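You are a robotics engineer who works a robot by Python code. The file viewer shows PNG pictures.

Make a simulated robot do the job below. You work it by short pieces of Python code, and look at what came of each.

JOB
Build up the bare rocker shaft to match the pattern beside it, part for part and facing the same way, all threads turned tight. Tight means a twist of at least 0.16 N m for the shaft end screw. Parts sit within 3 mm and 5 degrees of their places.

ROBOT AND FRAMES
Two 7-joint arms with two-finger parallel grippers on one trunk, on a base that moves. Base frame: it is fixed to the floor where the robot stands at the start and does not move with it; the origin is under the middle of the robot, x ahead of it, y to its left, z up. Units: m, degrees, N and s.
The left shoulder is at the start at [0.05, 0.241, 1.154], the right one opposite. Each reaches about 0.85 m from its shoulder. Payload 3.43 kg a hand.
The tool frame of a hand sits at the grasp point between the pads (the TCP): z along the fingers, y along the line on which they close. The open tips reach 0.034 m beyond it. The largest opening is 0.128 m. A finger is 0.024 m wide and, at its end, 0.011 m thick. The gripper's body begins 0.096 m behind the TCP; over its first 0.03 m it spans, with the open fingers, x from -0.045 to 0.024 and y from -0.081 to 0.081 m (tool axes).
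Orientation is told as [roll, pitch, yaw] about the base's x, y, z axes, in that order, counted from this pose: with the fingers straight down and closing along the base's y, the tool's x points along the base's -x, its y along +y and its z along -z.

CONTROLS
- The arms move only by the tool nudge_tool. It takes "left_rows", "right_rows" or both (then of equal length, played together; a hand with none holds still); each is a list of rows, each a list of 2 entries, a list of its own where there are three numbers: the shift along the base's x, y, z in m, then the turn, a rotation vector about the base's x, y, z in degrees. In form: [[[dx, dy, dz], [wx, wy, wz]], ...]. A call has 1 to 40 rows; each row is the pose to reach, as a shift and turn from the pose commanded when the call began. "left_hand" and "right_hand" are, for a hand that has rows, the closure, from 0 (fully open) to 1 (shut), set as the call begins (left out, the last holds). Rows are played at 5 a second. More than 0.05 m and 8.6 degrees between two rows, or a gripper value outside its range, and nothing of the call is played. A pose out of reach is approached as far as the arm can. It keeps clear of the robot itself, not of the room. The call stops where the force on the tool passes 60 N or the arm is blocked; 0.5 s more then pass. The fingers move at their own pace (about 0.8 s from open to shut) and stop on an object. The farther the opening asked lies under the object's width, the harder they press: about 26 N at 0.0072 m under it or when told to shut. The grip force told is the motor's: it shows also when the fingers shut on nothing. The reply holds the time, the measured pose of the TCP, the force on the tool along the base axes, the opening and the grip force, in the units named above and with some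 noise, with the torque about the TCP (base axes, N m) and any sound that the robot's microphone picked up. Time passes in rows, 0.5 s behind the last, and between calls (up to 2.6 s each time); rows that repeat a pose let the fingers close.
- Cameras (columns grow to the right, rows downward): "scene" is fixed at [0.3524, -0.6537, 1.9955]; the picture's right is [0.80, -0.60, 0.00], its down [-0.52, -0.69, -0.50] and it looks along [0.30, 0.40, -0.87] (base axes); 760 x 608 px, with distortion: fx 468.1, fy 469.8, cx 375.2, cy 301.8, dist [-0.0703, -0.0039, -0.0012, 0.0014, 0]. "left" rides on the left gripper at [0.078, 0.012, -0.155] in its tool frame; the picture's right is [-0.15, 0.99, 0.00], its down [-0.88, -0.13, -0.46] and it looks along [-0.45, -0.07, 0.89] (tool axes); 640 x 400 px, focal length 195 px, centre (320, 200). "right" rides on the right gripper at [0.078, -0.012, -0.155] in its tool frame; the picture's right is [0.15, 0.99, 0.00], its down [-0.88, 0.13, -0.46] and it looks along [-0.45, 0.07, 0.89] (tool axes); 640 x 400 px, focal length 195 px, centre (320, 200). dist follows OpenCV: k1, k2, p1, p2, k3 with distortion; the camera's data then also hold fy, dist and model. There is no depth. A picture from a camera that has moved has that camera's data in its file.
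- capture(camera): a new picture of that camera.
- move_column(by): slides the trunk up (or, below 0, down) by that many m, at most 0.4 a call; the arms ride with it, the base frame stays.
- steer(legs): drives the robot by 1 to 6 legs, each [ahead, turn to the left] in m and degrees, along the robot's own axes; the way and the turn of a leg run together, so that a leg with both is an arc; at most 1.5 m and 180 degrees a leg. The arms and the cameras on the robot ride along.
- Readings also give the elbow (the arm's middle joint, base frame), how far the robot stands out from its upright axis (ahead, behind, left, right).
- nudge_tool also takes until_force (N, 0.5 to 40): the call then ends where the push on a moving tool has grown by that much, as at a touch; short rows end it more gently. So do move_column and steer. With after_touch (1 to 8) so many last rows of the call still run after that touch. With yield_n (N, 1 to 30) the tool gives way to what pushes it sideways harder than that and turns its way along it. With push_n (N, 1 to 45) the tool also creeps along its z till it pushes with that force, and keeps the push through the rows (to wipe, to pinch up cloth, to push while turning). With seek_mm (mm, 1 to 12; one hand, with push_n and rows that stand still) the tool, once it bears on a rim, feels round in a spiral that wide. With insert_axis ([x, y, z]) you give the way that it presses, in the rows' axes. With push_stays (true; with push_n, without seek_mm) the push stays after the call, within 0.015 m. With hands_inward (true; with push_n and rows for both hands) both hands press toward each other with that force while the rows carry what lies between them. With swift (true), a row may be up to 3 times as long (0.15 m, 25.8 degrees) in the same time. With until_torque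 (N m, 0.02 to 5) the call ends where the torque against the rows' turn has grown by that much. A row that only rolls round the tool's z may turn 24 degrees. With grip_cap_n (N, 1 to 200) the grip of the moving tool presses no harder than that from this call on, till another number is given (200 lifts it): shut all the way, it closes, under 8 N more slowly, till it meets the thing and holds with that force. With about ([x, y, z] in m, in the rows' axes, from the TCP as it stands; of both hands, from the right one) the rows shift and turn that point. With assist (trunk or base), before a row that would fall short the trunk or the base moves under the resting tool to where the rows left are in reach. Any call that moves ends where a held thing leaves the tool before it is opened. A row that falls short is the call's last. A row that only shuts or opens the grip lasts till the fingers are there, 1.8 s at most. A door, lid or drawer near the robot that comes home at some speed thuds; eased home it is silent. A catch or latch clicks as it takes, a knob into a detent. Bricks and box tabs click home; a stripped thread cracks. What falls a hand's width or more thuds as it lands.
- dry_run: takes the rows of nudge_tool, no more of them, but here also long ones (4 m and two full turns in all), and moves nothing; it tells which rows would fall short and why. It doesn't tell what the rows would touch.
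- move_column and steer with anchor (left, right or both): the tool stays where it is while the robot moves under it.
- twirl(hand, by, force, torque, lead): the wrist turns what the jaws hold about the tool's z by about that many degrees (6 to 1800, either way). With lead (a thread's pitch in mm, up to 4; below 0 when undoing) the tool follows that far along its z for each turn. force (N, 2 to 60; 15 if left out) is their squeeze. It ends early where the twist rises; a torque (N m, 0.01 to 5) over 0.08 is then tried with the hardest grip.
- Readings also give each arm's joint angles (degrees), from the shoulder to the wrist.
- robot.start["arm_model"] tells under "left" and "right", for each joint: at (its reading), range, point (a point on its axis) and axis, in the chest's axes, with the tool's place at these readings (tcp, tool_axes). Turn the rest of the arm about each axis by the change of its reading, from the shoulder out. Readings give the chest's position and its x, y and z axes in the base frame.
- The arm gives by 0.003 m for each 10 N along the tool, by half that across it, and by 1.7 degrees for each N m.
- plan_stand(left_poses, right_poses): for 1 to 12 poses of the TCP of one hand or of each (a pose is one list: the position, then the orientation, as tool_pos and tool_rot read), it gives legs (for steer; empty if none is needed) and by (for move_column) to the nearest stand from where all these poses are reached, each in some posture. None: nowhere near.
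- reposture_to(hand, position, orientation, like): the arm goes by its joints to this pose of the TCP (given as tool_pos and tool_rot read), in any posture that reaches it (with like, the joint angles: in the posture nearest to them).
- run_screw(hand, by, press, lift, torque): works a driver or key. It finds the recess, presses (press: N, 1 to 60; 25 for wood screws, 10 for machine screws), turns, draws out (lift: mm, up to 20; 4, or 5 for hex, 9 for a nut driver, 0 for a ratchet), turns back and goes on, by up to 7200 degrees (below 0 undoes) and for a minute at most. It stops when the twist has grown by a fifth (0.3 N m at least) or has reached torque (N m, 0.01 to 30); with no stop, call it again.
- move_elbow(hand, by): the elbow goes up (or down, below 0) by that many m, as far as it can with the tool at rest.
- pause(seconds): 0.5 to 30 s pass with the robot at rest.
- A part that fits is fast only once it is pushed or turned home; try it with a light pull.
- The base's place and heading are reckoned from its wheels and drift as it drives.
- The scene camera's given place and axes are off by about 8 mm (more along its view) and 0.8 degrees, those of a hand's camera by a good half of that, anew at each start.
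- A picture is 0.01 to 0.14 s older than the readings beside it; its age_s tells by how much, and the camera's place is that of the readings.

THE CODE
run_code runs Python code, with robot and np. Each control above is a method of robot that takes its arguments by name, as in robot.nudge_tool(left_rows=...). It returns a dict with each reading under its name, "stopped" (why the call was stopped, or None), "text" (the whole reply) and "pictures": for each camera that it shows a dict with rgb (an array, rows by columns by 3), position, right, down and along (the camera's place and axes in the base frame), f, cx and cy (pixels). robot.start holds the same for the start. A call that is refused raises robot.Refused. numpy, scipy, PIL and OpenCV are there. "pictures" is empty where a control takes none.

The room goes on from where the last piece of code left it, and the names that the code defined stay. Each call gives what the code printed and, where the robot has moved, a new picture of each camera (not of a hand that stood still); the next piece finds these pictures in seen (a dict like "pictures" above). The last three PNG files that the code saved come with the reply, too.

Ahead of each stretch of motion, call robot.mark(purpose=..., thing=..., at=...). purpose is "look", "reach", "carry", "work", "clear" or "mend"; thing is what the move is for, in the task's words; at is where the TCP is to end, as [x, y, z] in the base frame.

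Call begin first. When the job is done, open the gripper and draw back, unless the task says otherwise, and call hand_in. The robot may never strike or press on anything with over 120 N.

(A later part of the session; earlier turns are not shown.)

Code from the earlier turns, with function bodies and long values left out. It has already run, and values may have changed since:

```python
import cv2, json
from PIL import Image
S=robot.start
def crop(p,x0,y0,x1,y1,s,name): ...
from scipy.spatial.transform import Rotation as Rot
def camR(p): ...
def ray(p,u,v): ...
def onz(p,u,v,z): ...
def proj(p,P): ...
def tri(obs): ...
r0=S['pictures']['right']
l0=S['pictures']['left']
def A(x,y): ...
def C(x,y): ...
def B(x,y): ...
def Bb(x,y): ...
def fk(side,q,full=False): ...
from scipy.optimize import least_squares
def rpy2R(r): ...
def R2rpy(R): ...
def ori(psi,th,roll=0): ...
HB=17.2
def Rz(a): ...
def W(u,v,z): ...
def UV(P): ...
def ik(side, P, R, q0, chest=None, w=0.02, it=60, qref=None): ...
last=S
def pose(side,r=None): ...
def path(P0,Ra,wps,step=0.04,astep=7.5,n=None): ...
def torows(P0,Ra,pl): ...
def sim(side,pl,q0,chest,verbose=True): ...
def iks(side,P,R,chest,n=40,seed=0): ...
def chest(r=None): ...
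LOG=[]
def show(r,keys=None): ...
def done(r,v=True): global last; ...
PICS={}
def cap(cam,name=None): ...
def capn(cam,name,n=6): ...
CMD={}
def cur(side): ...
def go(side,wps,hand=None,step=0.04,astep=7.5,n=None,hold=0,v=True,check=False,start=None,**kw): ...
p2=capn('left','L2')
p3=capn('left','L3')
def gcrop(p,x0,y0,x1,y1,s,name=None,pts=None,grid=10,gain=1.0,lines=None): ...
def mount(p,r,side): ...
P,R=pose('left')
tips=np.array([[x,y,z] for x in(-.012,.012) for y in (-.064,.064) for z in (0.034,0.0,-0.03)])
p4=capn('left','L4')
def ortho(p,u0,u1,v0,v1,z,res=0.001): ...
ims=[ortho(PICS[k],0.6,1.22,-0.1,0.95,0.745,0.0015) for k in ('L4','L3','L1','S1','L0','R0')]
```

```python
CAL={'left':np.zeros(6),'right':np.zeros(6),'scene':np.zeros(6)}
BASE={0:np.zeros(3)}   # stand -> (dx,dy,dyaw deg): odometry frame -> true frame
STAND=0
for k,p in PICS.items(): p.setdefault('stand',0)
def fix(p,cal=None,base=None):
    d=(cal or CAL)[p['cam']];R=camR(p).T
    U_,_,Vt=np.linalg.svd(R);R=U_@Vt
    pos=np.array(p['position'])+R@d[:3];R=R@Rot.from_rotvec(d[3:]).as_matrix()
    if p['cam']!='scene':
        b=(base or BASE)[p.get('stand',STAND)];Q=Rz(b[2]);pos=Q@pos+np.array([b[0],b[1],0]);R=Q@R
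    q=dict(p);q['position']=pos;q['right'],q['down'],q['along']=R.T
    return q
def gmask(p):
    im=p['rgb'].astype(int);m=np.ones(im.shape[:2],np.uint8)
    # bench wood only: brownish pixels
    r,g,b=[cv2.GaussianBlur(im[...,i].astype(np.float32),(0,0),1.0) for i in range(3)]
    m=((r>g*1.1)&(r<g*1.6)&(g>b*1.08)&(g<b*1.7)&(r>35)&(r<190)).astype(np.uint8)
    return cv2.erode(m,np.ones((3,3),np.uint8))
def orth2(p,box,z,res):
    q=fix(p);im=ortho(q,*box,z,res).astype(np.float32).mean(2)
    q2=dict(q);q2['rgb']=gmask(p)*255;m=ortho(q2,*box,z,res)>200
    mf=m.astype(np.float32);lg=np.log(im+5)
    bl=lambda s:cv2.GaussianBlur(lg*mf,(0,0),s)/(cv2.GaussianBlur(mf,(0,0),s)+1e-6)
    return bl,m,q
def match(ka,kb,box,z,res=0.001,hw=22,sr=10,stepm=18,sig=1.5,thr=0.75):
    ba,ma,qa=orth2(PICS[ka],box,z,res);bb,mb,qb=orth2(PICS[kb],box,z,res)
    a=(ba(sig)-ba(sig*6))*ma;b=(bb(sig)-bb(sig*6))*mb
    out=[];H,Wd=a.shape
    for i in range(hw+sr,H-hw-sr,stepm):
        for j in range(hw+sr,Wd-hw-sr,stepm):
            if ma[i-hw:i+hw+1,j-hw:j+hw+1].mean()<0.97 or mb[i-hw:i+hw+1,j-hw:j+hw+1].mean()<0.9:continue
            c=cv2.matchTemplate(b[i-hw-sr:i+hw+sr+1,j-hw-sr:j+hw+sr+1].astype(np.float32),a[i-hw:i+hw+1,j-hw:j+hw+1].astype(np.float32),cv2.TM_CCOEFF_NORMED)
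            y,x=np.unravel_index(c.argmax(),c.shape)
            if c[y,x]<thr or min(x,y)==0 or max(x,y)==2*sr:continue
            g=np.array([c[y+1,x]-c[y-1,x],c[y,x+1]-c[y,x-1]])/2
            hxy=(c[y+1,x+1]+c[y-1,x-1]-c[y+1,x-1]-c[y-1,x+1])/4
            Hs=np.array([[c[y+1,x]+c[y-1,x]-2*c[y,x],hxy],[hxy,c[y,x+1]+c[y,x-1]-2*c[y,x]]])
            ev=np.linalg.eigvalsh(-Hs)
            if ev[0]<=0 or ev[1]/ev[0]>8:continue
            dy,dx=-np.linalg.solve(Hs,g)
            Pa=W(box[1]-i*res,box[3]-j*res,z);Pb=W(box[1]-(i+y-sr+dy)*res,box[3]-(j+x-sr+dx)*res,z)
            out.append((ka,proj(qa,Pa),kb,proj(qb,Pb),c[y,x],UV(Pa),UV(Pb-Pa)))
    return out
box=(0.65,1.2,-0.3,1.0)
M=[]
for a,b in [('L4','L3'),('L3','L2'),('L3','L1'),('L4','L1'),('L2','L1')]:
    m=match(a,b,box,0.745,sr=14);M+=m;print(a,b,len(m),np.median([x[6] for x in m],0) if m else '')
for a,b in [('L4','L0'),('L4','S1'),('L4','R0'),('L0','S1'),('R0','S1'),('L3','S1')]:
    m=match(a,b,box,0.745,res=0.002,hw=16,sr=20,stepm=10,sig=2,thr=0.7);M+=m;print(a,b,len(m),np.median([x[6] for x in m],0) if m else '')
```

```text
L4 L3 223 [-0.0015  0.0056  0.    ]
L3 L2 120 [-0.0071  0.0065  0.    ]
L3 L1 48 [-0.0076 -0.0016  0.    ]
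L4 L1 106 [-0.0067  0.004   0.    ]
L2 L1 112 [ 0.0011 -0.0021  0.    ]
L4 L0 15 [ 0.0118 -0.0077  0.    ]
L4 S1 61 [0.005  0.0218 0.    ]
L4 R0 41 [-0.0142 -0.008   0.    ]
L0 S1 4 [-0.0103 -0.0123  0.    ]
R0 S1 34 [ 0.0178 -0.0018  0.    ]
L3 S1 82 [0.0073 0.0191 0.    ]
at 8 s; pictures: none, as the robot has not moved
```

```python
def rays(p,uv):
    uv=np.atleast_2d(np.array(uv,float))
    K=np.array([[p['f'],0,p['cx']],[0,p.get('fy',p['f']),p['cy']],[0,0,1.]])
    xy=cv2.undistortPoints(uv[:,None,:],K,np.array(p.get('dist',np.zeros(5)),float))[:,0]
    return np.c_[xy,np.ones(len(xy))]
def onzs(q,n,z):
    d=n@camR(q);return q['position']+d*((z-q['position'][2])/d[:,2])[:,None]
MN={}
for s_,sg in(('left',1),('right',-1)):
    ms=[mount(p,p['read'],s_) for p in PICS.values() if p['cam']==s_]
    print(s_,np.mean([m[0] for m in ms],0),np.std([m[0] for m in ms],0))
Rm=Rot.from_matrix([mount(p,p['read'],'left')[1] for p in PICS.values() if p['cam']=='left']).mean().as_matrix()
MN['left']=(np.array([0.0776,0.0115,-0.1563]),Rm)
Fm=np.diag([1,-1,1.]);MN['right']=(np.array([0.0776,-0.0115,-0.1563]),Fm@Rm@np.diag([-1,1,1.]))
print(MN)
def toolcam(side,cal=None):
    # camera as seen in the tool frame
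    t,R=MN[side];return fix(dict(position=t,right=R[:,0],down=R[:,1],along=R[:,2],f=195.2,cx=320.,cy=200.,cam=side,stand=0),cal,{0:np.zeros(3)})
def toolpose(p):
    # true-frame tool pose at a picture
    t,R=MN[p['cam']];Rc=camR(p).T;U_,_,Vt=np.linalg.svd(Rc);Rt=U_@Vt@R.T;P=p['position']-Rt@t
    b=BASE[p.get('stand',STAND)];Q=Rz(b[2]);return Q@P+np.array([b[0],b[1],0]),Q@Rt
FING=[('left',0.128,-1,1,258.3,180.8),('left',0.128,-1,-1,264.8,201.0),('left',0.128,1,1,385.6,163.3),('left',0.128,1,-1,385.6,186.5),
('left',0.0643,-1,1,288.7,176.8),('left',0.0643,-1,-1,293.7,197.5),('left',0.0643,1,1,353.3,168.2),('left',0.0643,1,-1,354.6,190.0),
('right',0.1278,-1,1,249.8,160.3),('right',0.1278,-1,-1,250.2,183.0),('right',0.1278,1,1,377.2,178.0),('right',0.1278,1,-1,371.6,198.0)]
def intray(uv): return (0.66<uv[0]<0.83 and 0.25<uv[1]<0.44) or (0.80<uv[0]<1.03 and 0.53<uv[1]<0.92)
def group(M):
    G={}
    for m in M:
        if intray(m[5]):continue
        G.setdefault((m[0],m[2]),[]).append(m)
    return {k:(rays(PICS[k[0]],[m[1] for m in v]),rays(PICS[k[1]],[m[3] for m in v])) for k,v in G.items()}
def solve(G,usef=True,verbose=True):
    def unpack(x): return {'left':x[:6],'right':x[6:12],'scene':x[12:18]},x[18],x[19],x[20]
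    def res(x,det=False):
        cal,zt,gap,zf=unpack(x);out=[];D={}
        for (a,b),(na,nb) in G.items():
            qa,qb=fix(PICS[a],cal),fix(PICS[b],cal)
            Pa,Pb=onzs(qa,na,zt),onzs(qb,nb,zt)
            sg=np.hypot(np.linalg.norm(Pa-qa['position'],axis=1)/qa['f'],np.linalg.norm(Pb-qb['position'],axis=1)/qb['f'])*0.5
            e=(Pa-Pb)[:,:2];D[a,b]=e;out.append((e/sg[:,None]).ravel()/max(1,np.sqrt(len(e)/30)))
        if usef:
            e=np.array([proj(toolcam(s_,cal),[sx*0.012,sy*(w+gap)/2,zf])-np.array([u,v]) for s_,w,sy,sx,u,v in FING]);D['f']=e;out.append(e.ravel()/0.4)
        pr=np.r_[[0.004]*3,[0.008]*3,[0.004]*3,[0.008]*3,[0.01]*3,[0.014]*3]
        out.append(x[:18]/pr);out.append([(gap-0.002)/0.002,(zf-0.034)/0.001])
        return D if det else np.concatenate(out)
    s=least_squares(res,np.r_[CAL['left'],CAL['right'],CAL['scene'],0.745,0.002,0.034],loss='soft_l1',x_scale=0.01)
    sd=np.sqrt(np.diag(np.linalg.inv(s.jac.T@s.jac)))
    if verbose:
        print(s.x,'\n',sd)
        for k,e in res(s.x,True).items():print(k,len(e),np.median(e,0),np.median(np.abs(e),0))
    return unpack(s.x)
G=group(M);solve(G,False);cal,ZT,GAP,ZF=solve(G,True)
```

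```text
left [ 0.0772  0.0115 -0.1563] [0.001  0.0007 0.0007]
right [ 0.077  -0.0116 -0.1565] [0. 0. 0.]
{'left': (array([ 0.0776,  0.0115, -0.1563]), array([[-0.1464, -0.8808, -0.4504],
       [ 0.9892, -0.1303, -0.0667],
       [ 0.    , -0.4553,  0.8904]])), 'right': (array([ 0.0776, -0.0115, -0.1563]), array([[ 0.1464, -0.8808, -0.4504],
       [ 0.9892,  0.1303,  0.0667],
       [-0.    , -0.4553,  0.8904]]))}
[-0.0021  0.0027  0.0019  0.0026  0.0004 -0.0164  0.0041  0.0038  0.0001 -0.006  -0.0003  0.0001  0.0006 -0.0005 -0.0203 -0.0041 -0.005  -0.0047  0.7583
  0.002   0.034 ] 
 [0.0008 0.0005 0.0004 0.0008 0.0007 0.0007 0.0031 0.0029 0.0025 0.0032 0.0031 0.0016 0.0057 0.0055 0.0068 0.0036 0.0036 0.0016 0.0008 0.002  0.001 ]
('L4', 'L3') 204 [ 0.0001 -0.0002] [0.0003 0.0003]
('L3', 'L2') 120 [-0.0002  0.0009] [0.0004 0.0009]
('L3', 'L1') 46 [0.0002 0.0002] [0.0002 0.0002]
('L4', 'L1') 101 [ 0.0001 -0.0002] [0.0003 0.0003]
('L2', 'L1') 93 [0.0007 0.    ] [0.0008 0.0007]
('L4', 'L0') 12 [-0.0004 -0.0006] [0.002  0.0014]
('L4', 'S1') 52 [ 0.0001 -0.    ] [0.0006 0.0009]
('L4', 'R0') 34 [0.0002 0.0005] [0.0005 0.0014]
('L0', 'S1') 2 [-0.002 -0.004] [0.0039 0.004 ]
('R0', 'S1') 25 [ 0.0003 -0.0002] [0.0012 0.0008]
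('L3', 'S1') 77 [0.0001 0.0001] [0.0005 0.0006]
[-0.0022  0.0021  0.0015  0.0022  0.0006 -0.0158  0.007   0.0032  0.0015 -0.007  -0.0013  0.0015 -0.0015 -0.003  -0.0187 -0.0051 -0.0048 -0.0033  0.7593
  0.001   0.0313] 
 [0.0002 0.0004 0.0004 0.0007 0.0005 0.0007 0.0004 0.0006 0.0009 0.0016 0.0009 0.0013 0.0053 0.0047 0.0065 0.0033 0.0033 0.0014 0.0006 0.0005 0.0009]
('L4', 'L3') 204 [ 0.0001 -0.0002] [0.0003 0.0004]
('L3', 'L2') 120 [-0.0003  0.001 ] [0.0003 0.0011]
('L3', 'L1') 46 [0.0003 0.0001] [0.0003 0.0001]
('L4', 'L1') 101 [ 0.0002 -0.0005] [0.0004 0.0005]
('L2', 'L1') 93 [0.0008 0.0001] [0.0009 0.0008]
('L4', 'L0') 12 [ 0.0005 -0.0006] [0.0017 0.0014]
('L4', 'S1') 52 [ 0.0002 -0.0001] [0.0007 0.0009]
('L4', 'R0') 34 [-0.      0.0006] [0.0006 0.0015]
('L0', 'S1') 2 [-0.0029 -0.0033] [0.0038 0.0033]
('R0', 'S1') 25 [0.0002 0.0002] [0.0013 0.0008]
('L3', 'S1') 77 [0.0001 0.0001] [0.0005 0.0005]
f 12 [ 0.0872 -0.0493] [0.1437 0.1855]
at 8 s; pictures: none, as the robot has not moved
```

```python
CAL=cal
def capn(cam,name,n=5):
    ps=[cap(cam) for i in range(n)]
    p=dict(ps[-1]);p['rgb']=np.clip(np.mean([q['rgb'].astype(float) for q in ps],0)+.5,0,255).astype(np.uint8)
    p['spread']=np.ptp([q['position'] for q in ps],axis=0)
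    p['read']=LOG[-1] if LOG else None;p['stand']=STAND
    PICS[name]=p
    return p
p4b=capn('left','L4b')
for k in('L1','L2','L3','L4','L4b'):print(k,PICS[k]['position'],PICS[k]['along'],PICS[k]['spread'],toolpose(PICS[k])[0],PICS[k]['read']['left_tool_pos'])
print(CMD['left'][0])
print(np.abs(p4b['rgb'].astype(int)-p4['rgb']).mean())
M=[]
for a,b in [('L4b','L4'),('L4b','L3'),('L3','L2'),('L3','L1'),('L4b','L1'),('L2','L1'),('L4b','L2')]:
    m=match(a,b,box,ZT,sr=5);M+=m;print(a,b,len(m),np.median([x[6] for x in m],0) if m else '')
for a,b in [('L4b','L0'),('L4b','S1'),('L4b','R0'),('L0','S1'),('R0','S1'),('L3','S1'),('L0','R0')]:
    m=match(a,b,(0.0,1.2,-0.9,1.2),ZT,res=0.002,hw=16,sr=8,stepm=10,sig=2,thr=0.7);M+=m;print(a,b,len(m),np.median([x[6] for x in m],0) if m else '')
```

```text
L1 [0.4547 0.5245 1.1424] [ 0.758   0.259  -0.5986] [0. 0. 0.] [0.5881 0.5698 1.0388] [0.588, 0.5694, 1.0399]
L2 [0.5378 0.5285 1.122 ] [ 0.7589  0.2592 -0.5975] [0. 0. 0.] [0.6713 0.5739 1.0186] [0.6705, 0.5749, 1.0179]
L3 [0.5433 0.5315 0.9984] [ 0.6712  0.2374 -0.7022] [0. 0. 0.] [0.6616 0.5731 0.8765] [0.6618, 0.572, 0.8783]
L4 [0.4929 0.5441 1.0102] [ 0.3545  0.1807 -0.9174] [0. 0. 0.] [0.5561 0.5759 0.8503] [0.5563, 0.5761, 0.8501]
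L4b [0.4929 0.5441 1.0102] [ 0.3545  0.1807 -0.9174] [0. 0. 0.] [0.5561 0.5759 0.8503] [0.5563, 0.5761, 0.8501]
[0.5548 0.5748 0.85  ]
3.6158203125
L4b L4 390 [-0.  0.  0.]
L4b L3 226 [-0.      0.0005  0.    ]
L3 L2 118 [-0.0001 -0.0009  0.    ]
L3 L1 64 [-0.0003 -0.      0.    ]
L4b L1 98 [0.     0.0005 0.    ]
L2 L1 96 [-0.0008 -0.0002  0.    ]
L4b L2 83 [0.0011 0.0001 0.    ]
L4b L0 21 [-0.0021 -0.0047  0.    ]
L4b S1 65 [-0.0001 -0.0001  0.    ]
L4b R0 77 [-0.    -0.001  0.   ]
L0 S1 150 [0.0007 0.0047 0.    ]
R0 S1 270 [-0.0009  0.0005  0.    ]
L3 S1 86 [-0.  0.  0.]
L0 R0 200 [0.002  0.0037 0.    ]
at 8 s; pictures: none, as the robot has not moved
```

```python
del PICS['L4'];PICS['L4']=p4b
M=[m for m in M if not(m[0]=='L4b' and m[2]=='L4')]
_intray=intray
def intray(uv): return _intray(uv) or (uv[0]<0.2) or (uv[0]<0.64 and uv[1]>-0.36)
G=group(M);solve(G,False);cal,ZT,GAP,ZF=solve(G,True)
```

```text
[-0.0016  0.0029  0.0017  0.0026  0.0008 -0.0162  0.0044  0.0022 -0.0001 -0.0076 -0.0009  0.0001  0.0077 -0.0053 -0.0234 -0.0076 -0.0091 -0.0046  0.7583
  0.002   0.034 ] 
 [0.0006 0.0004 0.0003 0.0006 0.0004 0.0005 0.0017 0.0017 0.0007 0.0022 0.0013 0.0008 0.0029 0.0034 0.0018 0.0021 0.0016 0.001  0.0006 0.002  0.001 ]
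('L4b', 'L3') 185 [ 0.0003 -0.0003] [0.0005 0.0003]
('L3', 'L2') 113 [0.0001 0.0008] [0.0005 0.0008]
('L3', 'L1') 56 [0.0002 0.0002] [0.0002 0.0003]
('L4b', 'L1') 85 [ 0.0002 -0.0001] [0.0004 0.0002]
('L2', 'L1') 73 [0.0008 0.0001] [0.0008 0.0008]
('L4b', 'L2') 73 [-0.0009  0.0001] [0.001  0.0008]
('L4b', 'L0') 15 [-0.0003  0.0023] [0.0008 0.003 ]
('L4b', 'S1') 51 [0.0002 0.    ] [0.0008 0.0007]
('L4b', 'R0') 59 [0.0001 0.0003] [0.0007 0.0008]
('L0', 'S1') 118 [ 0.0002 -0.0002] [0.0007 0.001 ]
('R0', 'S1') 205 [ 0.0002 -0.0001] [0.0009 0.0008]
('L3', 'S1') 78 [0.     0.0001] [0.0005 0.0004]
('L0', 'R0') 161 [-0.0001 -0.0001] [0.0004 0.0004]
[-0.0023  0.0024  0.0012  0.0022  0.0014 -0.016   0.0071  0.0039 -0.0002 -0.0058 -0.0022  0.001   0.0056 -0.0073 -0.0234 -0.0085 -0.0084 -0.004   0.7592
  0.0011  0.0306] 
 [0.0002 0.0003 0.0003 0.0005 0.0003 0.0005 0.0004 0.0005 0.0005 0.001  0.0005 0.0008 0.0027 0.0031 0.0017 0.0019 0.0016 0.001  0.0005 0.0005 0.0008]
('L4b', 'L3') 185 [ 0.0004 -0.0003] [0.0006 0.0003]
('L3', 'L2') 113 [0.0001 0.0009] [0.0006 0.0009]
('L3', 'L1') 56 [0.0003 0.0002] [0.0003 0.0002]
('L4b', 'L1') 85 [ 0.0002 -0.0002] [0.0005 0.0003]
('L2', 'L1') 73 [0.0009 0.0001] [0.0009 0.0008]
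('L4b', 'L2') 73 [-0.0009 -0.    ] [0.0011 0.001 ]
('L4b', 'L0') 15 [-0.0005  0.001 ] [0.0008 0.0022]
('L4b', 'S1') 51 [ 0.0004 -0.    ] [0.0009 0.0006]
('L4b', 'R0') 59 [0.     0.0006] [0.0007 0.0013]
('L0', 'S1') 118 [-0.     -0.0005] [0.0007 0.0009]
('R0', 'S1') 205 [0.0003 0.0001] [0.0009 0.0008]
('L3', 'S1') 78 [-0.      0.0001] [0.0004 0.0004]
('L0', 'R0') 161 [-0.0004 -0.0006] [0.0006 0.0007]
f 12 [-0.0619 -0.014 ] [0.2822 0.1824]
at 8 s; pictures: none, as the robot has not moved
```

```python
CAL=cal
def front(p,c,z0,z1,hw,res):
    # view on the vertical plane through c, square to the line of sight
    q=fix(p);d=np.r_[c[:2]-q['position'][:2],0];d/=np.linalg.norm(d);e=np.array([d[1],-d[0],0])
    ss=np.arange(-hw,hw+1e-9,res);zs=np.arange(z1,z0,-res);Z,S_=np.meshgrid(zs,ss,indexing='ij')
    P=np.c_[c[0]+S_.ravel()*e[0],c[1]+S_.ravel()*e[1],Z.ravel()]
    uv=proj(q,P).astype(np.float32)
    return cv2.remap(p['rgb'],uv[:,0].reshape(Z.shape),uv[:,1].reshape(Z.shape),cv2.INTER_CUBIC),e,ss,zs
def frontimg(p,c,z0,z1,hw,res,gain=1.3):
    im,e,ss,zs=front(p,c,z0,z1,hw,res);im=np.clip(im*gain,0,255).astype(np.uint8).copy()
    for z in np.arange(np.ceil(z0*100)/100,z1,0.01):
        i=int(round((z1-z)/res));cv2.line(im,(0,i),(6,i),(255,255,0),1)
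        if round(z*100)%2==0:cv2.putText(im,'%.2f'%z,(8,i+4),0,0.35,(255,255,0),1)
    for s in np.arange(-round(hw,2),hw,0.01):
        j=int(round((s+hw)/res));cv2.line(im,(j,0),(j,14 if abs(s)<1e-6 else 6),(255,255,0),1)
    return im
X,e=tri([(fix(p4),526,151),(fix(PICS['S1']),*A(422,640))]);print(X,UV(X),e)
SH=X.copy()
X,e=tri([(fix(p4),343.5,101),(fix(PICS['L1']),325.5,58)]);print(X,UV(X),e)
X,e=tri([(fix(PICS['L2']),307.7,33),(fix(PICS['L1']),325,59),(fix(PICS['S1']),*Bb(216,103))]);print(X,UV(X),e)
PT=X.copy()
Image.fromarray(np.hstack([frontimg(PICS[k],SH,0.75,1.17,0.05,0.0004) for k in('L1','L2','L3','L4','S1')])).save('a.png')
Image.fromarray(np.hstack([frontimg(PICS[k],PT,0.75,1.17,0.06,0.0004) for k in('L1','L2','L3','L4')])).save('b.png')
```

```text
[0.6808 0.3549 0.7863] [0.7553 0.1377 0.7863] [0.0033, 0.0033]
[0.3395 0.5114 1.1419] [0.4756 0.3881 1.1419] [0.0087, 0.0087]
[0.7527 0.5917 1.1347] [0.894  0.3426 1.1347] [0.0011, 0.0016, 0.0014]
at 8 s; pictures: a.png, b.png
```

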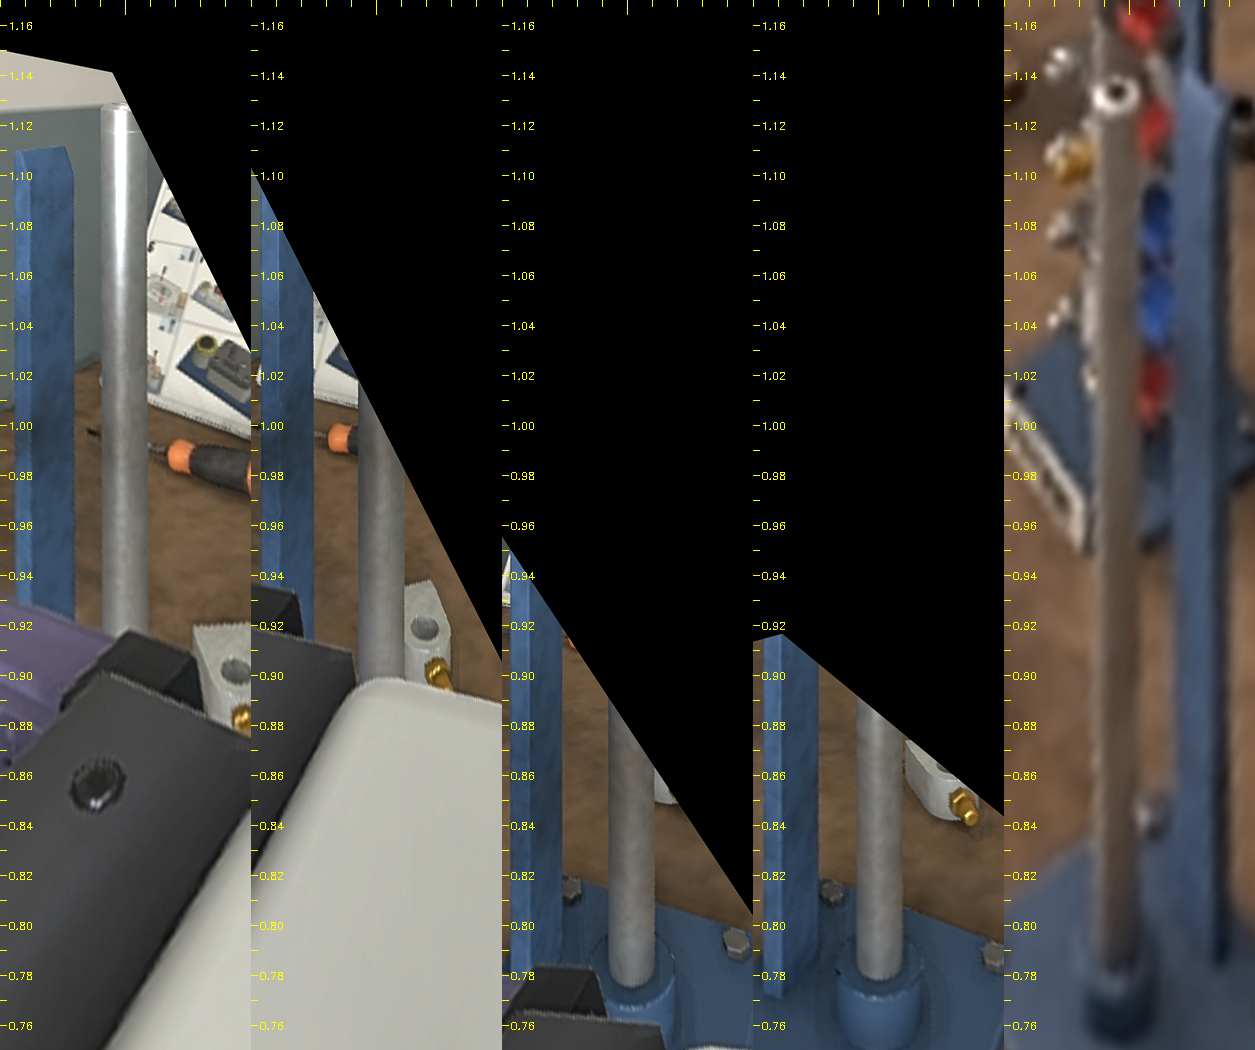

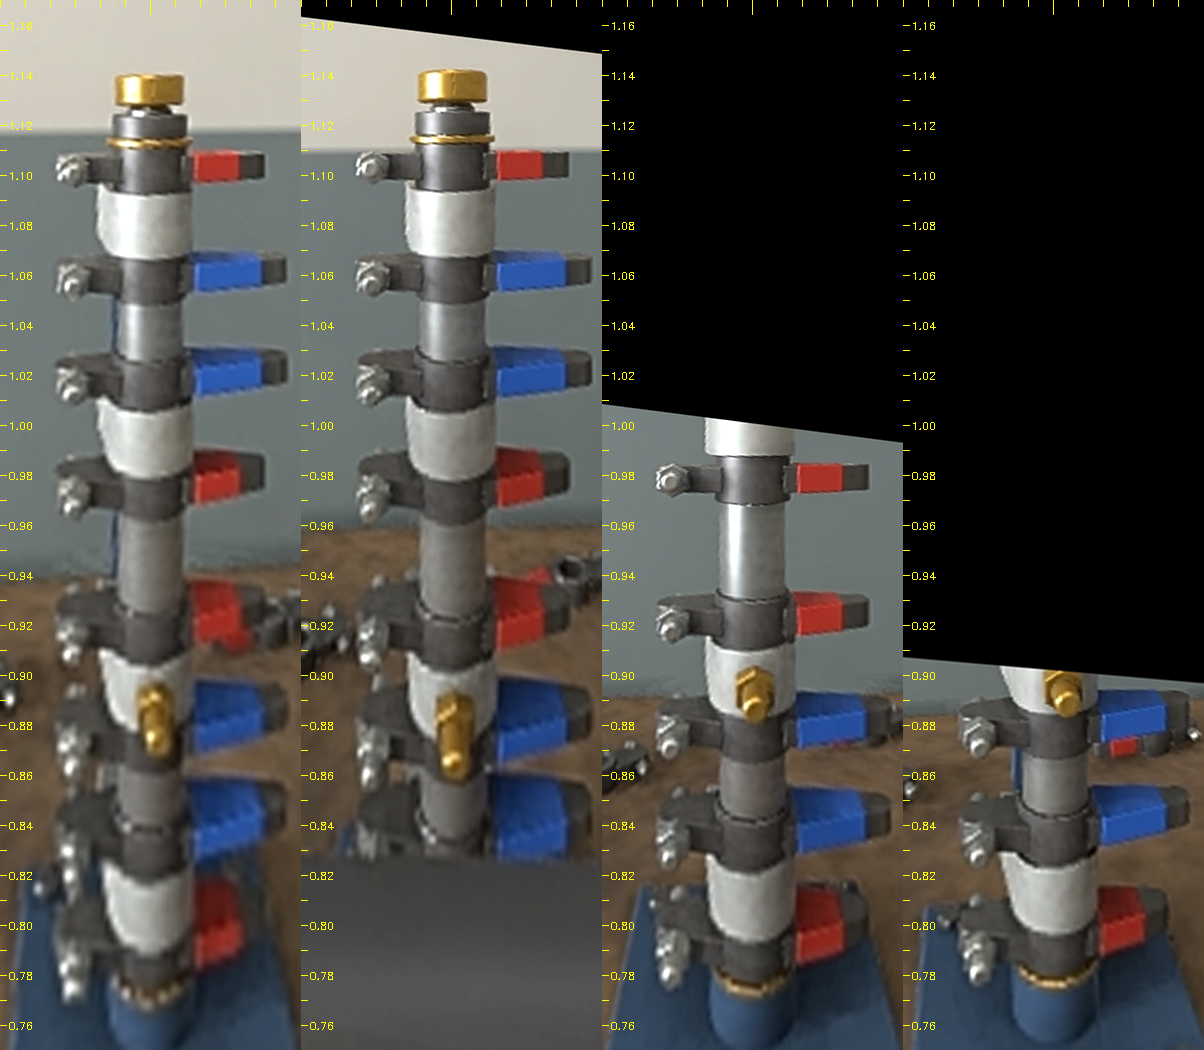

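```python
def edges_cyl(p,c,z0,z1,r=0.009,win=0.004,res=0.0001):
    im,e,ss,zs=front(p,c,z0,z1,r+win+0.004,res);pr=im.astype(float)
    g=np.linalg.norm(np.gradient(cv2.GaussianBlur(pr,(0,0),3),axis=1),axis=2).mean(0)
    o=[]
    for sg in(-1,1):
        m=np.abs(ss-sg*r)<win;o.append(ss[m][g[m].argmax()])
    return e,(o[0]+o[1])/2,(o[1]-o[0])/2
def fitaxis(c,obs,r=0.009,win=0.004):
    Aa=[];bb=[]
    for k,z0,z1,w in obs:
        e,off,rr=edges_cyl(PICS[k],c,z0,z1,r,win);Aa.append(e[:2]*w);bb.append(off*w);print(k,round(off,4),round(rr,4))
    d=np.linalg.lstsq(np.array(Aa),np.array(bb),rcond=None)[0];print('res',np.array(Aa)@d-bb)
    return c+np.r_[d,0]
SH=SH+np.array([-0.003,0.003,0])
for i in range(2):SH=fitaxis(SH,[('L1',0.93,1.08,1),('L2',0.91,0.97,.5),('L3',0.82,0.86,1),('L4',0.81,0.87,1),('S1',0.82,0.92,.5)],win=0.0035)
print(SH,UV(SH))
def orthoimg(p,u0,u1,v0,v1,z,res,gain=1.3,tick=0.01):
    im=np.clip(ortho(fix(p),u0,u1,v0,v1,z,res)*gain,0,255).astype(np.uint8).copy()
    for u in np.arange(np.ceil(u0/tick)*tick,u1,tick):
        i=int(round((u1-u)/res));cv2.line(im,(0,i),(6,i),(255,255,0),1)
        if round(u/tick)%2==0:cv2.putText(im,'%.2f'%u,(8,i+4),0,0.35,(255,255,0),1)
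    for v in np.arange(np.ceil(v0/tick)*tick,v1,tick):
        j=int(round((v1-v)/res));cv2.line(im,(j,0),(j,6),(255,255,0),1)
        if round(v/tick)%2==0:cv2.putText(im,'%.2f'%v,(j-14,18),0,0.35,(255,255,0),1)
    return im
Image.fromarray(np.vstack([np.hstack([orthoimg(PICS[k],0.68,0.96,0.06,0.42,0.773,0.0005) for k in ks]) for ks in(('L4','L3'),('S1','L0'))])).save('a.png')
```

```text
L1 0.0001 0.0089
L2 0.0015 0.0091
L3 0.001 0.0091
L4 0.0005 0.0088
S1 0.0003 0.0069
res [ 0.0005 -0.0004 -0.0004  0.0001 -0.0003]
L1 -0.0005 0.0089
L2 0.0009 0.0091
L3 0.0004 0.0091
L4 -0.0002 0.0088
S1 0.0006 0.007
res [ 0.0004 -0.0005 -0.0004  0.0001 -0.0003]
[0.6774 0.3574 0.7863] [0.7528 0.1411 0.7863]
at 8 s; pictures: a.png
```

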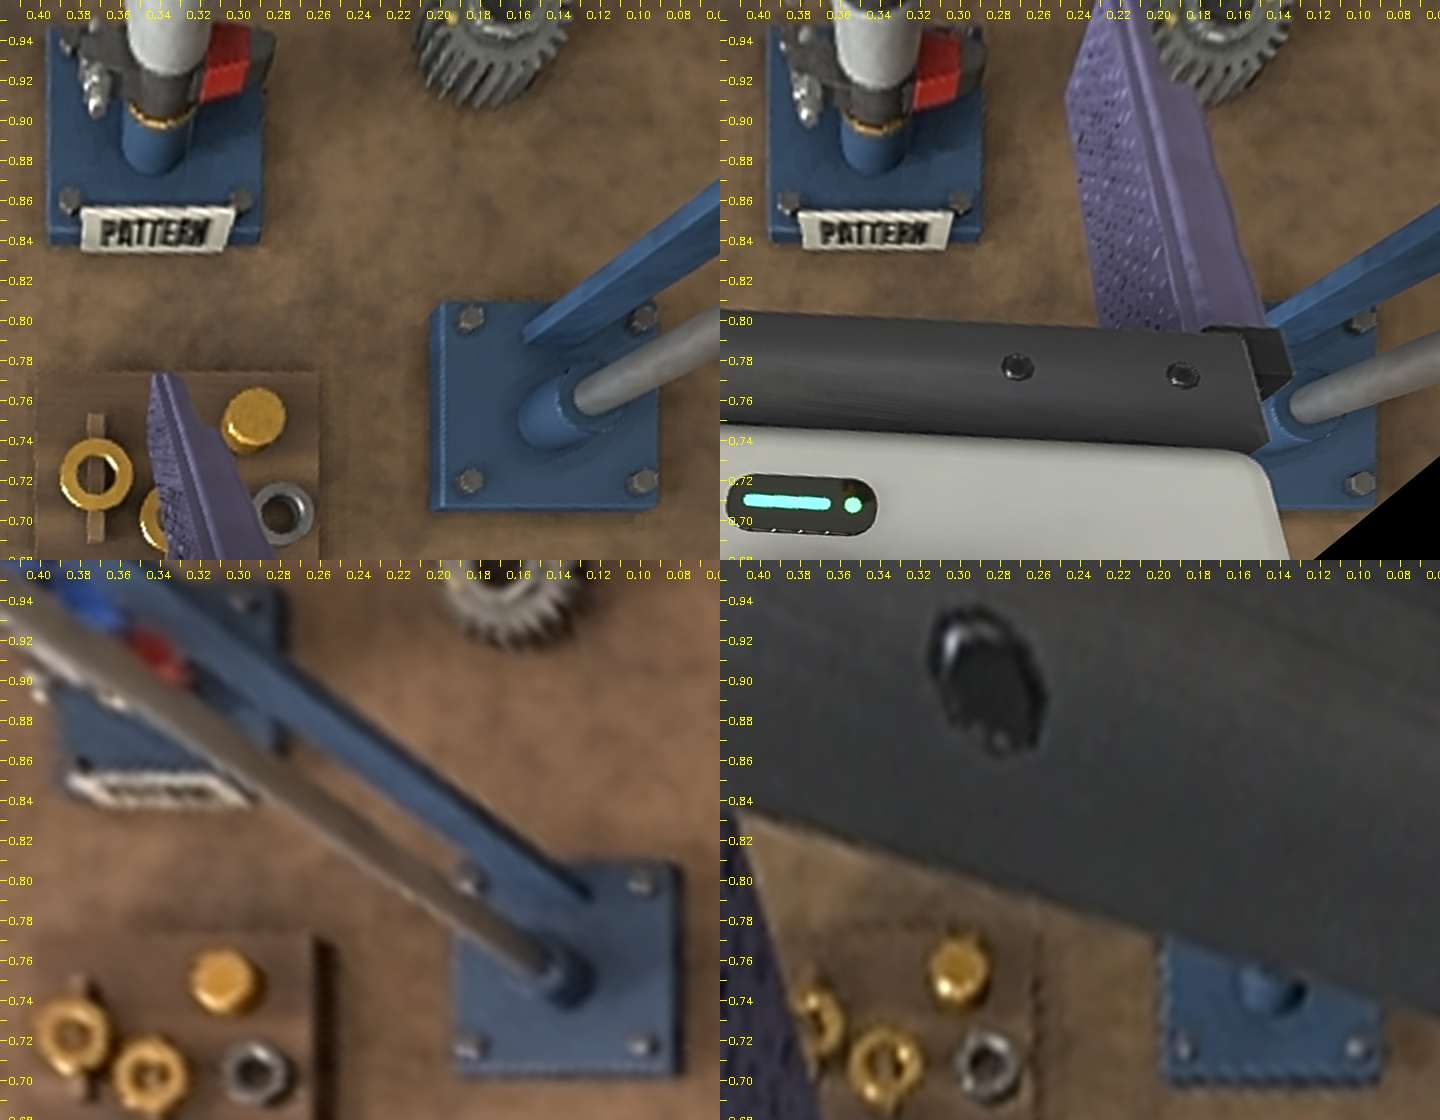

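```python
from scipy.ndimage import map_coordinates
def samp(im,uv): return np.stack([map_coordinates(im[...,c].astype(float),[uv[...,1],uv[...,0]],order=3,mode='nearest') for c in range(3)],-1)
def circ(c,r,an,Rm_=None):
    d=np.c_[r*np.cos(an),r*np.sin(an),np.zeros(len(an))]
    return np.array(c)+(d if Rm_ is None else d@Rm_.T)
def edgepts(q,P,Pn,win=2.0,thr=6,pol=0):
    # P model points, Pn points shifted outward; returns edge pixels
    a=proj(q,P);b=proj(q,Pn);t=np.gradient(a,axis=0);n=np.c_[t[:,1],-t[:,0]];n/=np.linalg.norm(n,axis=1)[:,None]
    n*=np.sign((n*(b-a)).sum(1))[:,None]
    s=np.arange(-win-.3,win+.31,0.1);uv=a[:,None,:]+s[None,:,None]*n[:,None,:]
    x0,y0=np.maximum(np.floor(uv.reshape(-1,2).min(0)).astype(int)-4,0);x1,y1=np.ceil(uv.reshape(-1,2).max(0)).astype(int)+5
    v=samp(q['rgb'][y0:y1,x0:x1],uv-[x0,y0]);g=np.gradient(v,axis=1)*10
    gm=np.linalg.norm(g,axis=2) if pol==0 else pol*g.mean(2)*1.7
    k=gm[:,3:-3].argmax(1)+3;ok=(gm[np.arange(len(a)),k]>thr)&(k>3)&(k<len(s)-4)
    return a+s[k][:,None]*n,n,ok
def fitcirc(q,c,r,arcs=((0,360),),free='xyr',win=2.0,pol=0,its=3,thr=6,Rm_=None):
    an=np.radians(np.concatenate([np.arange(a,b,5.) for a,b in arcs]));c=np.array(c,float)
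    for it in range(its):
        e,n,ok=edgepts(q,circ(c,r,an,Rm_),circ(c,r*1.05,an,Rm_),win if it<its-1 else min(win,1.2),thr,pol)
        def un(x):
            d=dict(zip(free,x));return c+np.array([d.get('x',0),d.get('y',0),d.get('z',0)]),r+d.get('r',0)
        f=lambda x:(((proj(q,circ(*un(x),an,Rm_))-e)*n).sum(1))[ok]
        s=least_squares(f,np.zeros(len(free)),loss='cauchy',f_scale=0.25,x_scale=0.001);c,r=un(s.x)
    return c,r,float(np.median(np.abs(s.fun))),int(ok.sum())
AN=np.radians(np.arange(0,361,6.))
q4=fix(p4);qs=fix(PICS['S1'])
c0=onz(q4,337.5,204.3,0.786)
co,ro,e,n=fitcirc(q4,c0,0.017);print(UV(co),ro,e,n)
ci,ri,e,n=fitcirc(q4,c0,0.0093,pol=1);print(UV(ci),ri,e,n)
cs,rs_,e,n=fitcirc(qs,co,0.017,win=1.5);print(UV(cs),rs_,e,n)
X,e=tri([(q4,*proj(q4,co)),(qs,*proj(qs,cs))]);print('washer',UV(X),e)
gcrop(p4,305,160,440,250,8,'a.png',lines=[proj(q4,circ(co,ro,AN)),proj(q4,circ(ci,ri,AN))])
gcrop(PICS['S1'],200,180,260,230,16,'b.png',lines=[proj(qs,circ(cs,rs_,AN))],gain=1.5)
```

```text
[0.7177 0.3724 0.786 ] 0.01704858391833356 0.1978464231889953 72
[0.7175 0.3726 0.786 ] 0.009301329982380455 0.10025709609937936 72
[0.7153 0.3717 0.786 ] 0.01663428735549655 0.1880507799907033 59
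washer [0.7167 0.3724 0.7855] [0.0011, 0.0011]
at 8 s; pictures: a.png, b.png
```

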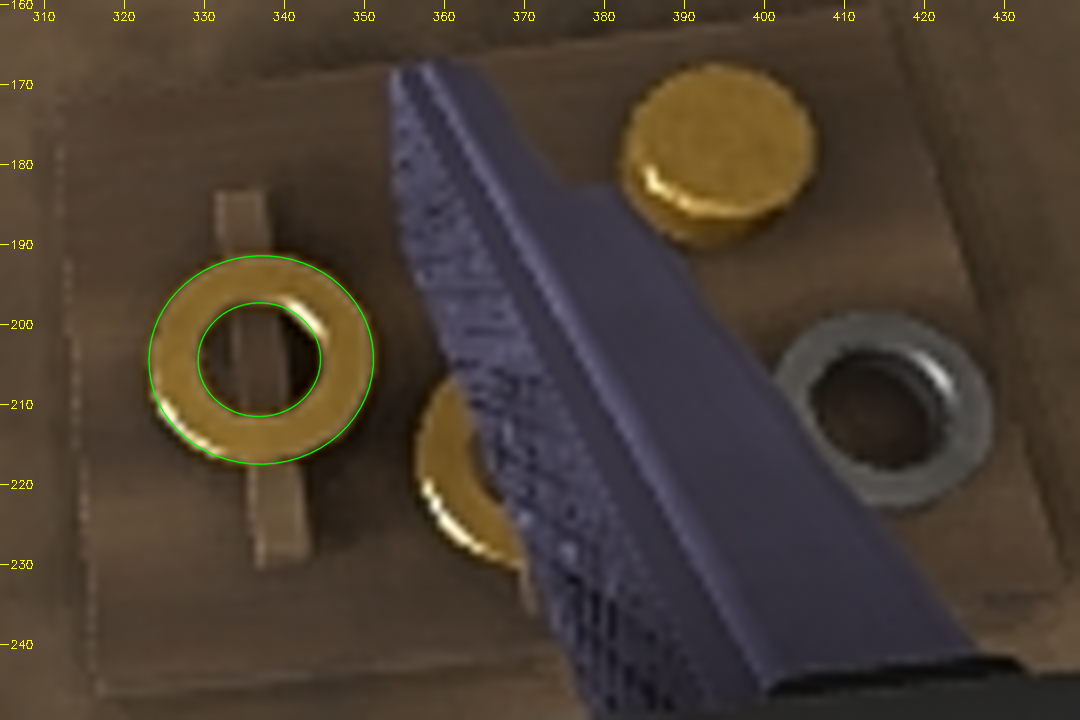

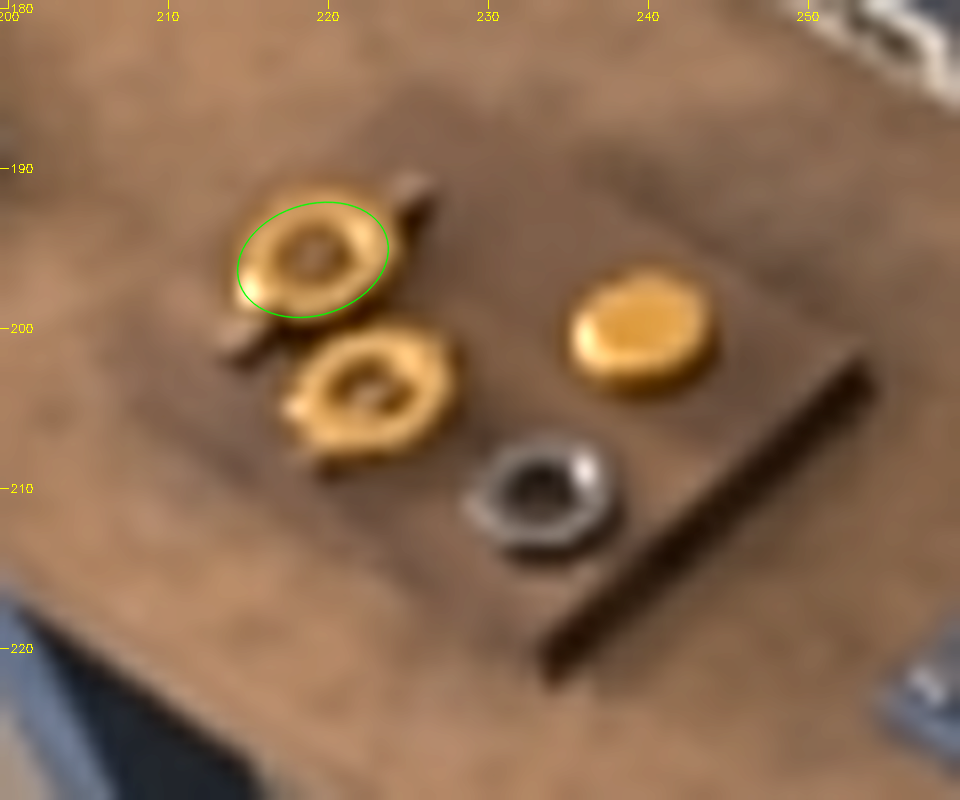

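```python
for a,b in [((436.5,233.5),(233.3,219.8)),((414,160.5),(252.8,201.2)),((394.5,177),(239.6,199.8)),((415,210),(233.3,210.2))]:
    X,e=tri([(q4,*a),(qs,*b)]);print(UV(X),e)
print(UV(onz(qs,222.6,203.9,0.786)))
KT=np.array([-0.012,0,0.032])
def tcpfor(Kpos,R,K=KT): return np.array(Kpos,float)-R@K
def clo(w): return float(np.clip(1-w/0.128,0,1))
def now(side):
    # settled tool pose in the odometry frame, from the camera's place
    p=cap(side);t,R=MN[side];Rc=camR(p).T;U_,_,Vt=np.linalg.svd(Rc);Rt=U_@Vt@R.T
    return p['position']-Rt@t,Rt
def t2o(P,R=None):
    b=BASE[STAND];Q=Rz(-b[2]);Po=Q@(np.array(P,float)-np.array([b[0],b[1],0]))
    return Po if R is None else (Po,Q@R)
def o2t(P,R=None):
    b=BASE[STAND];Q=Rz(b[2]);Pt=Q@np.array(P,float)+np.array([b[0],b[1],0])
    return Pt if R is None else (Pt,Q@R)
def tnow(side): return o2t(*now(side))
def mv(side,wps,**kw):
    return go(side,[t2o(*w) for w in wps],start=now(side),**kw)
def mark(purpose,thing,at): robot.mark(purpose=purpose,thing=thing,at=[round(float(x),4) for x in t2o(at)])
Rg=ori(HB+35,50);w1=W(0.7175,0.3725,0.786)
Pg=tcpfor([w1[0],w1[1],0.777],Rg)
mv('left',[(Pg+[0,0,0.025],Rg)],check=True)
mark('reach','first brass washer',Pg)
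mv('left',[(Pg+[0,0,0.025],Rg)],hand=clo(0.042))
p=capn('left','W1h');q=fix(p);print(toolpose(p)[0]-Pg,R2rpy(toolpose(p)[1]),R2rpy(Rg))
gcrop(p,260,130,420,270,7,'a.png',lines=[proj(q,circ(w1,0.017,AN))])
```

```text
[0.6731 0.263  0.7735] [0.0002, 0.0002]
[0.7714 0.2634 0.7764] [0.0, 0.0]
[0.7443 0.2976 0.787 ] [0.0004, 0.0004]
[0.6992 0.284  0.7849] [0.0007, 0.0007]
[0.6962 0.3341 0.786 ]
5 rows; every row is in reach
t 9.0 stopped: None
left [0.5634, 0.5558, 0.8318] [0.4, 49.9, -127.6] F [-0.2, 0.0, 0.0] M [0.0, -0.05, -0.02] w 0.0422 g 0.0 q [30.7, 54.6, -35.8, 87.3, 11.8, -73.5, -102.5] el [0.29 0.42 1.  ]
right [0.3031, 0.0326, 1.2329] [0.0, 0.0, 0.0] F [-0.2, 0.2, 0.2] M [0.02, -0.02, 0.0] w 0.1278 g 0.0 q [123.5, 2.3, -66.8, 81.6, -56.9, 115.2, -86.1] el [ 0.22 -0.32  1.33]
base [-0.0003, -0.0015, 0.0] chest [0.0008, 0.0005, 1.1535]
["left joints allow a turn about the tool's z of: [80.0, -330.0]"]
[-0.0027  0.0017  0.0241] [   0.4572   49.9184 -127.6232] [   0.    50.  -127.8]
at 9 s; pictures: scene, left, a.png
```

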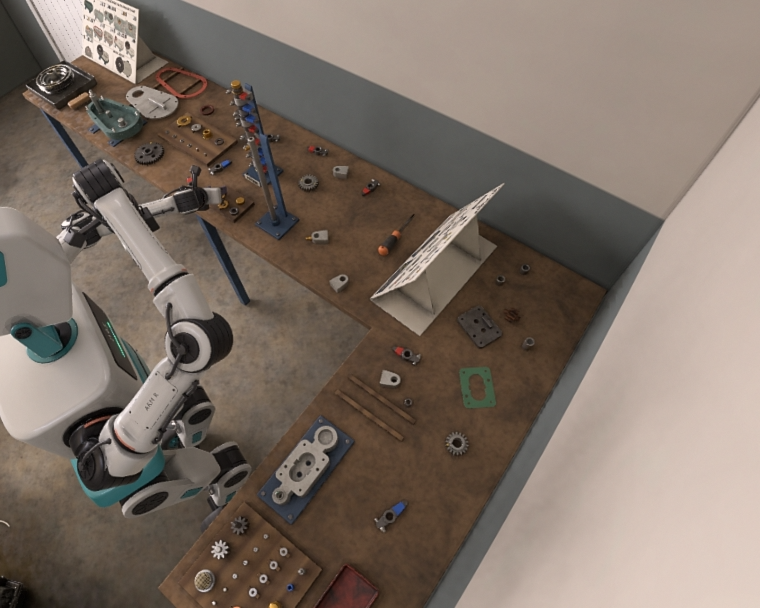

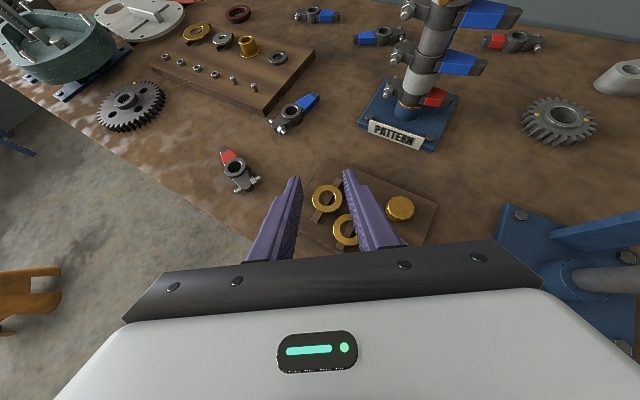

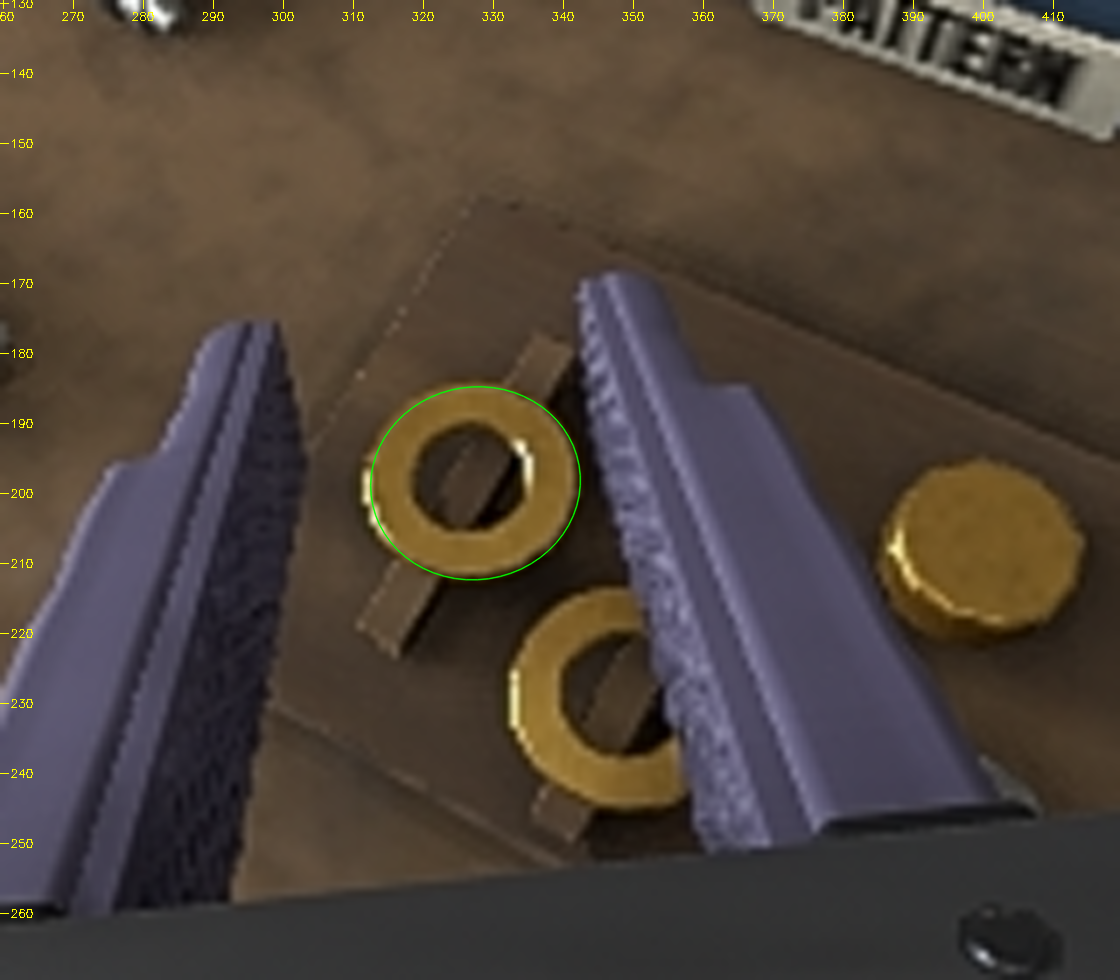

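```python
for a,b in [('W1h','L4b'),('W1h','L3'),('W1h','L1')]:
    m=match(a,b,box,ZT,sr=5);M+=m;print(a,b,len(m),np.median([x[6] for x in m],0) if m else '')
G=group(M);cal,ZT,GAP,ZF=solve(G,True);CAL=cal
q=fix(p)
co,ro,e,n=fitcirc(q,w1,0.017);print(UV(co),ro,e,n)
ci,ri,e,n=fitcirc(q,w1,0.0093,pol=1);print(UV(ci),ri,e,n)
P,R=toolpose(p);print('in tool',R.T@(co-P), 'cmd',CMD['left'][0]-P)
```

```text
W1h L4b 227 [-0.0003 -0.0015  0.    ]
W1h L3 120 [-0.001  -0.0013  0.    ]
W1h L1 65 [-0.001  -0.0011  0.    ]
[-0.0025  0.0026  0.0014  0.0022  0.0014 -0.0153  0.0071  0.0042 -0.0001 -0.0051 -0.002   0.0013  0.0044 -0.0069 -0.0227 -0.0082 -0.0082 -0.0043  0.7593
  0.0008  0.0301] 
 [0.0002 0.0003 0.0002 0.0005 0.0003 0.0005 0.0004 0.0005 0.0005 0.0009 0.0005 0.0008 0.0026 0.003  0.0017 0.0019 0.0015 0.001  0.0005 0.0005 0.0007]
('L4b', 'L3') 185 [ 0.0003 -0.0005] [0.0007 0.0005]
('L3', 'L2') 113 [-0.0003  0.001 ] [0.0004 0.0012]
('L3', 'L1') 56 [0.0002 0.    ] [0.0002 0.0002]
('L4b', 'L1') 85 [ 0.     -0.0005] [0.0004 0.0005]
('L2', 'L1') 73 [0.001  0.0002] [0.001  0.0008]
('L4b', 'L2') 73 [-0.0012 -0.0004] [0.0014 0.0009]
('L4b', 'L0') 15 [-0.0014  0.0007] [0.0015 0.0019]
('L4b', 'S1') 51 [0.0003 0.0001] [0.0008 0.0007]
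('L4b', 'R0') 59 [0.     0.0007] [0.0007 0.0013]
('L0', 'S1') 118 [ 0.0001 -0.001 ] [0.0006 0.0012]
('R0', 'S1') 205 [ 0.0004 -0.0001] [0.001  0.0009]
('L3', 'S1') 78 [-0.0005  0.0005] [0.0006 0.0006]
('L0', 'R0') 161 [-0.0003 -0.0009] [0.0005 0.001 ]
('W1h', 'L4b') 182 [-0.0003  0.0013] [0.0005 0.0013]
('W1h', 'L3') 89 [0.0003 0.0008] [0.0003 0.0008]
('W1h', 'L1') 59 [0.0004 0.0007] [0.0004 0.0007]
f 12 [ 0.1585 -0.0667] [0.2226 0.1539]
[0.7173 0.3736 0.786 ] 0.017043915938498144 0.10637985541271561 72
[0.7171 0.3738 0.786 ] 0.009442904471490052 0.18566397288250658 72
in tool [-0.023   0.0019  0.0423] cmd [ 0.0027 -0.0017  0.0009]
at 9 s; pictures: none, as the robot has not moved
```

```python
w1=W(0.7172,0.3737,0.786)
Pg=tcpfor([w1[0],w1[1],0.7745],Rg)
mv('left',[(Pg+[0,0,0.012],Rg),(Pg+[0,0,0.004],Rg),(Pg,Rg)],step=0.004,until_force=2.5)
p=capn('left','W1g');q=fix(p);P,R=toolpose(p);print('K',UV(P+R@KT),R2rpy(R))
co,ro,e,n=fitcirc(q,w1,0.017,arcs=((0,110),(180,290)));print(UV(co),ro,e,n)
ci,ri,e,n=fitcirc(q,w1,0.0094,pol=1);print(UV(ci),ri,e,n,R.T@(ci-P))
gcrop(p,270,140,400,250,8,'a.png',lines=[proj(q,circ(w1,0.017,AN))])
```

```text
t 11.2 stopped: stopped in row 7 (left hand): the force on the tool changed by as much as was asked; the commanded pose now lies on the row's line, as far along as the tool got
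left [0.5657, 0.5529, 0.807] [-0.2, 50.0, -127.9] F [-0.5, -1.4, -0.5] M [0.03, -0.03, -0.03] w 0.0422 g 0.0 q [30.2, 52.2, -37.2, 84.0, 9.3, -71.5, -101.0] el [0.3  0.41 0.99]
right [0.3032, 0.0324, 1.2328] [0.0, 0.0, 0.0] F [-1.0, 0.9, 0.6] M [0.01, 0.03, 0.01] w 0.1278 g 0.1 q [123.5, 2.3, -66.8, 81.6, -56.9, 115.2, -86.1] el [ 0.22 -0.32  1.33]
base [-0.0003, -0.0015, 0.0] chest [0.0009, 0.0003, 1.1535]
["left joints allow a turn about the tool's z of: [90.0, -340.0]", "stopped in row 7 (left hand): the force on the tool changed by as much as was asked; the commanded pose now lies on the row's line, as far along as the tool got"]
K [0.7185 0.3713 0.7769] [  -0.1116   50.0249 -127.8254]
[0.7193 0.3734 0.786 ] 0.016952788394207486 0.10991773167147303 44
[0.7191 0.3737 0.786 ] 0.009631737544110315 0.17915069293720648 72 [-0.0038 -0.0017  0.0276]
at 11 s; pictures: scene, left, a.png
```

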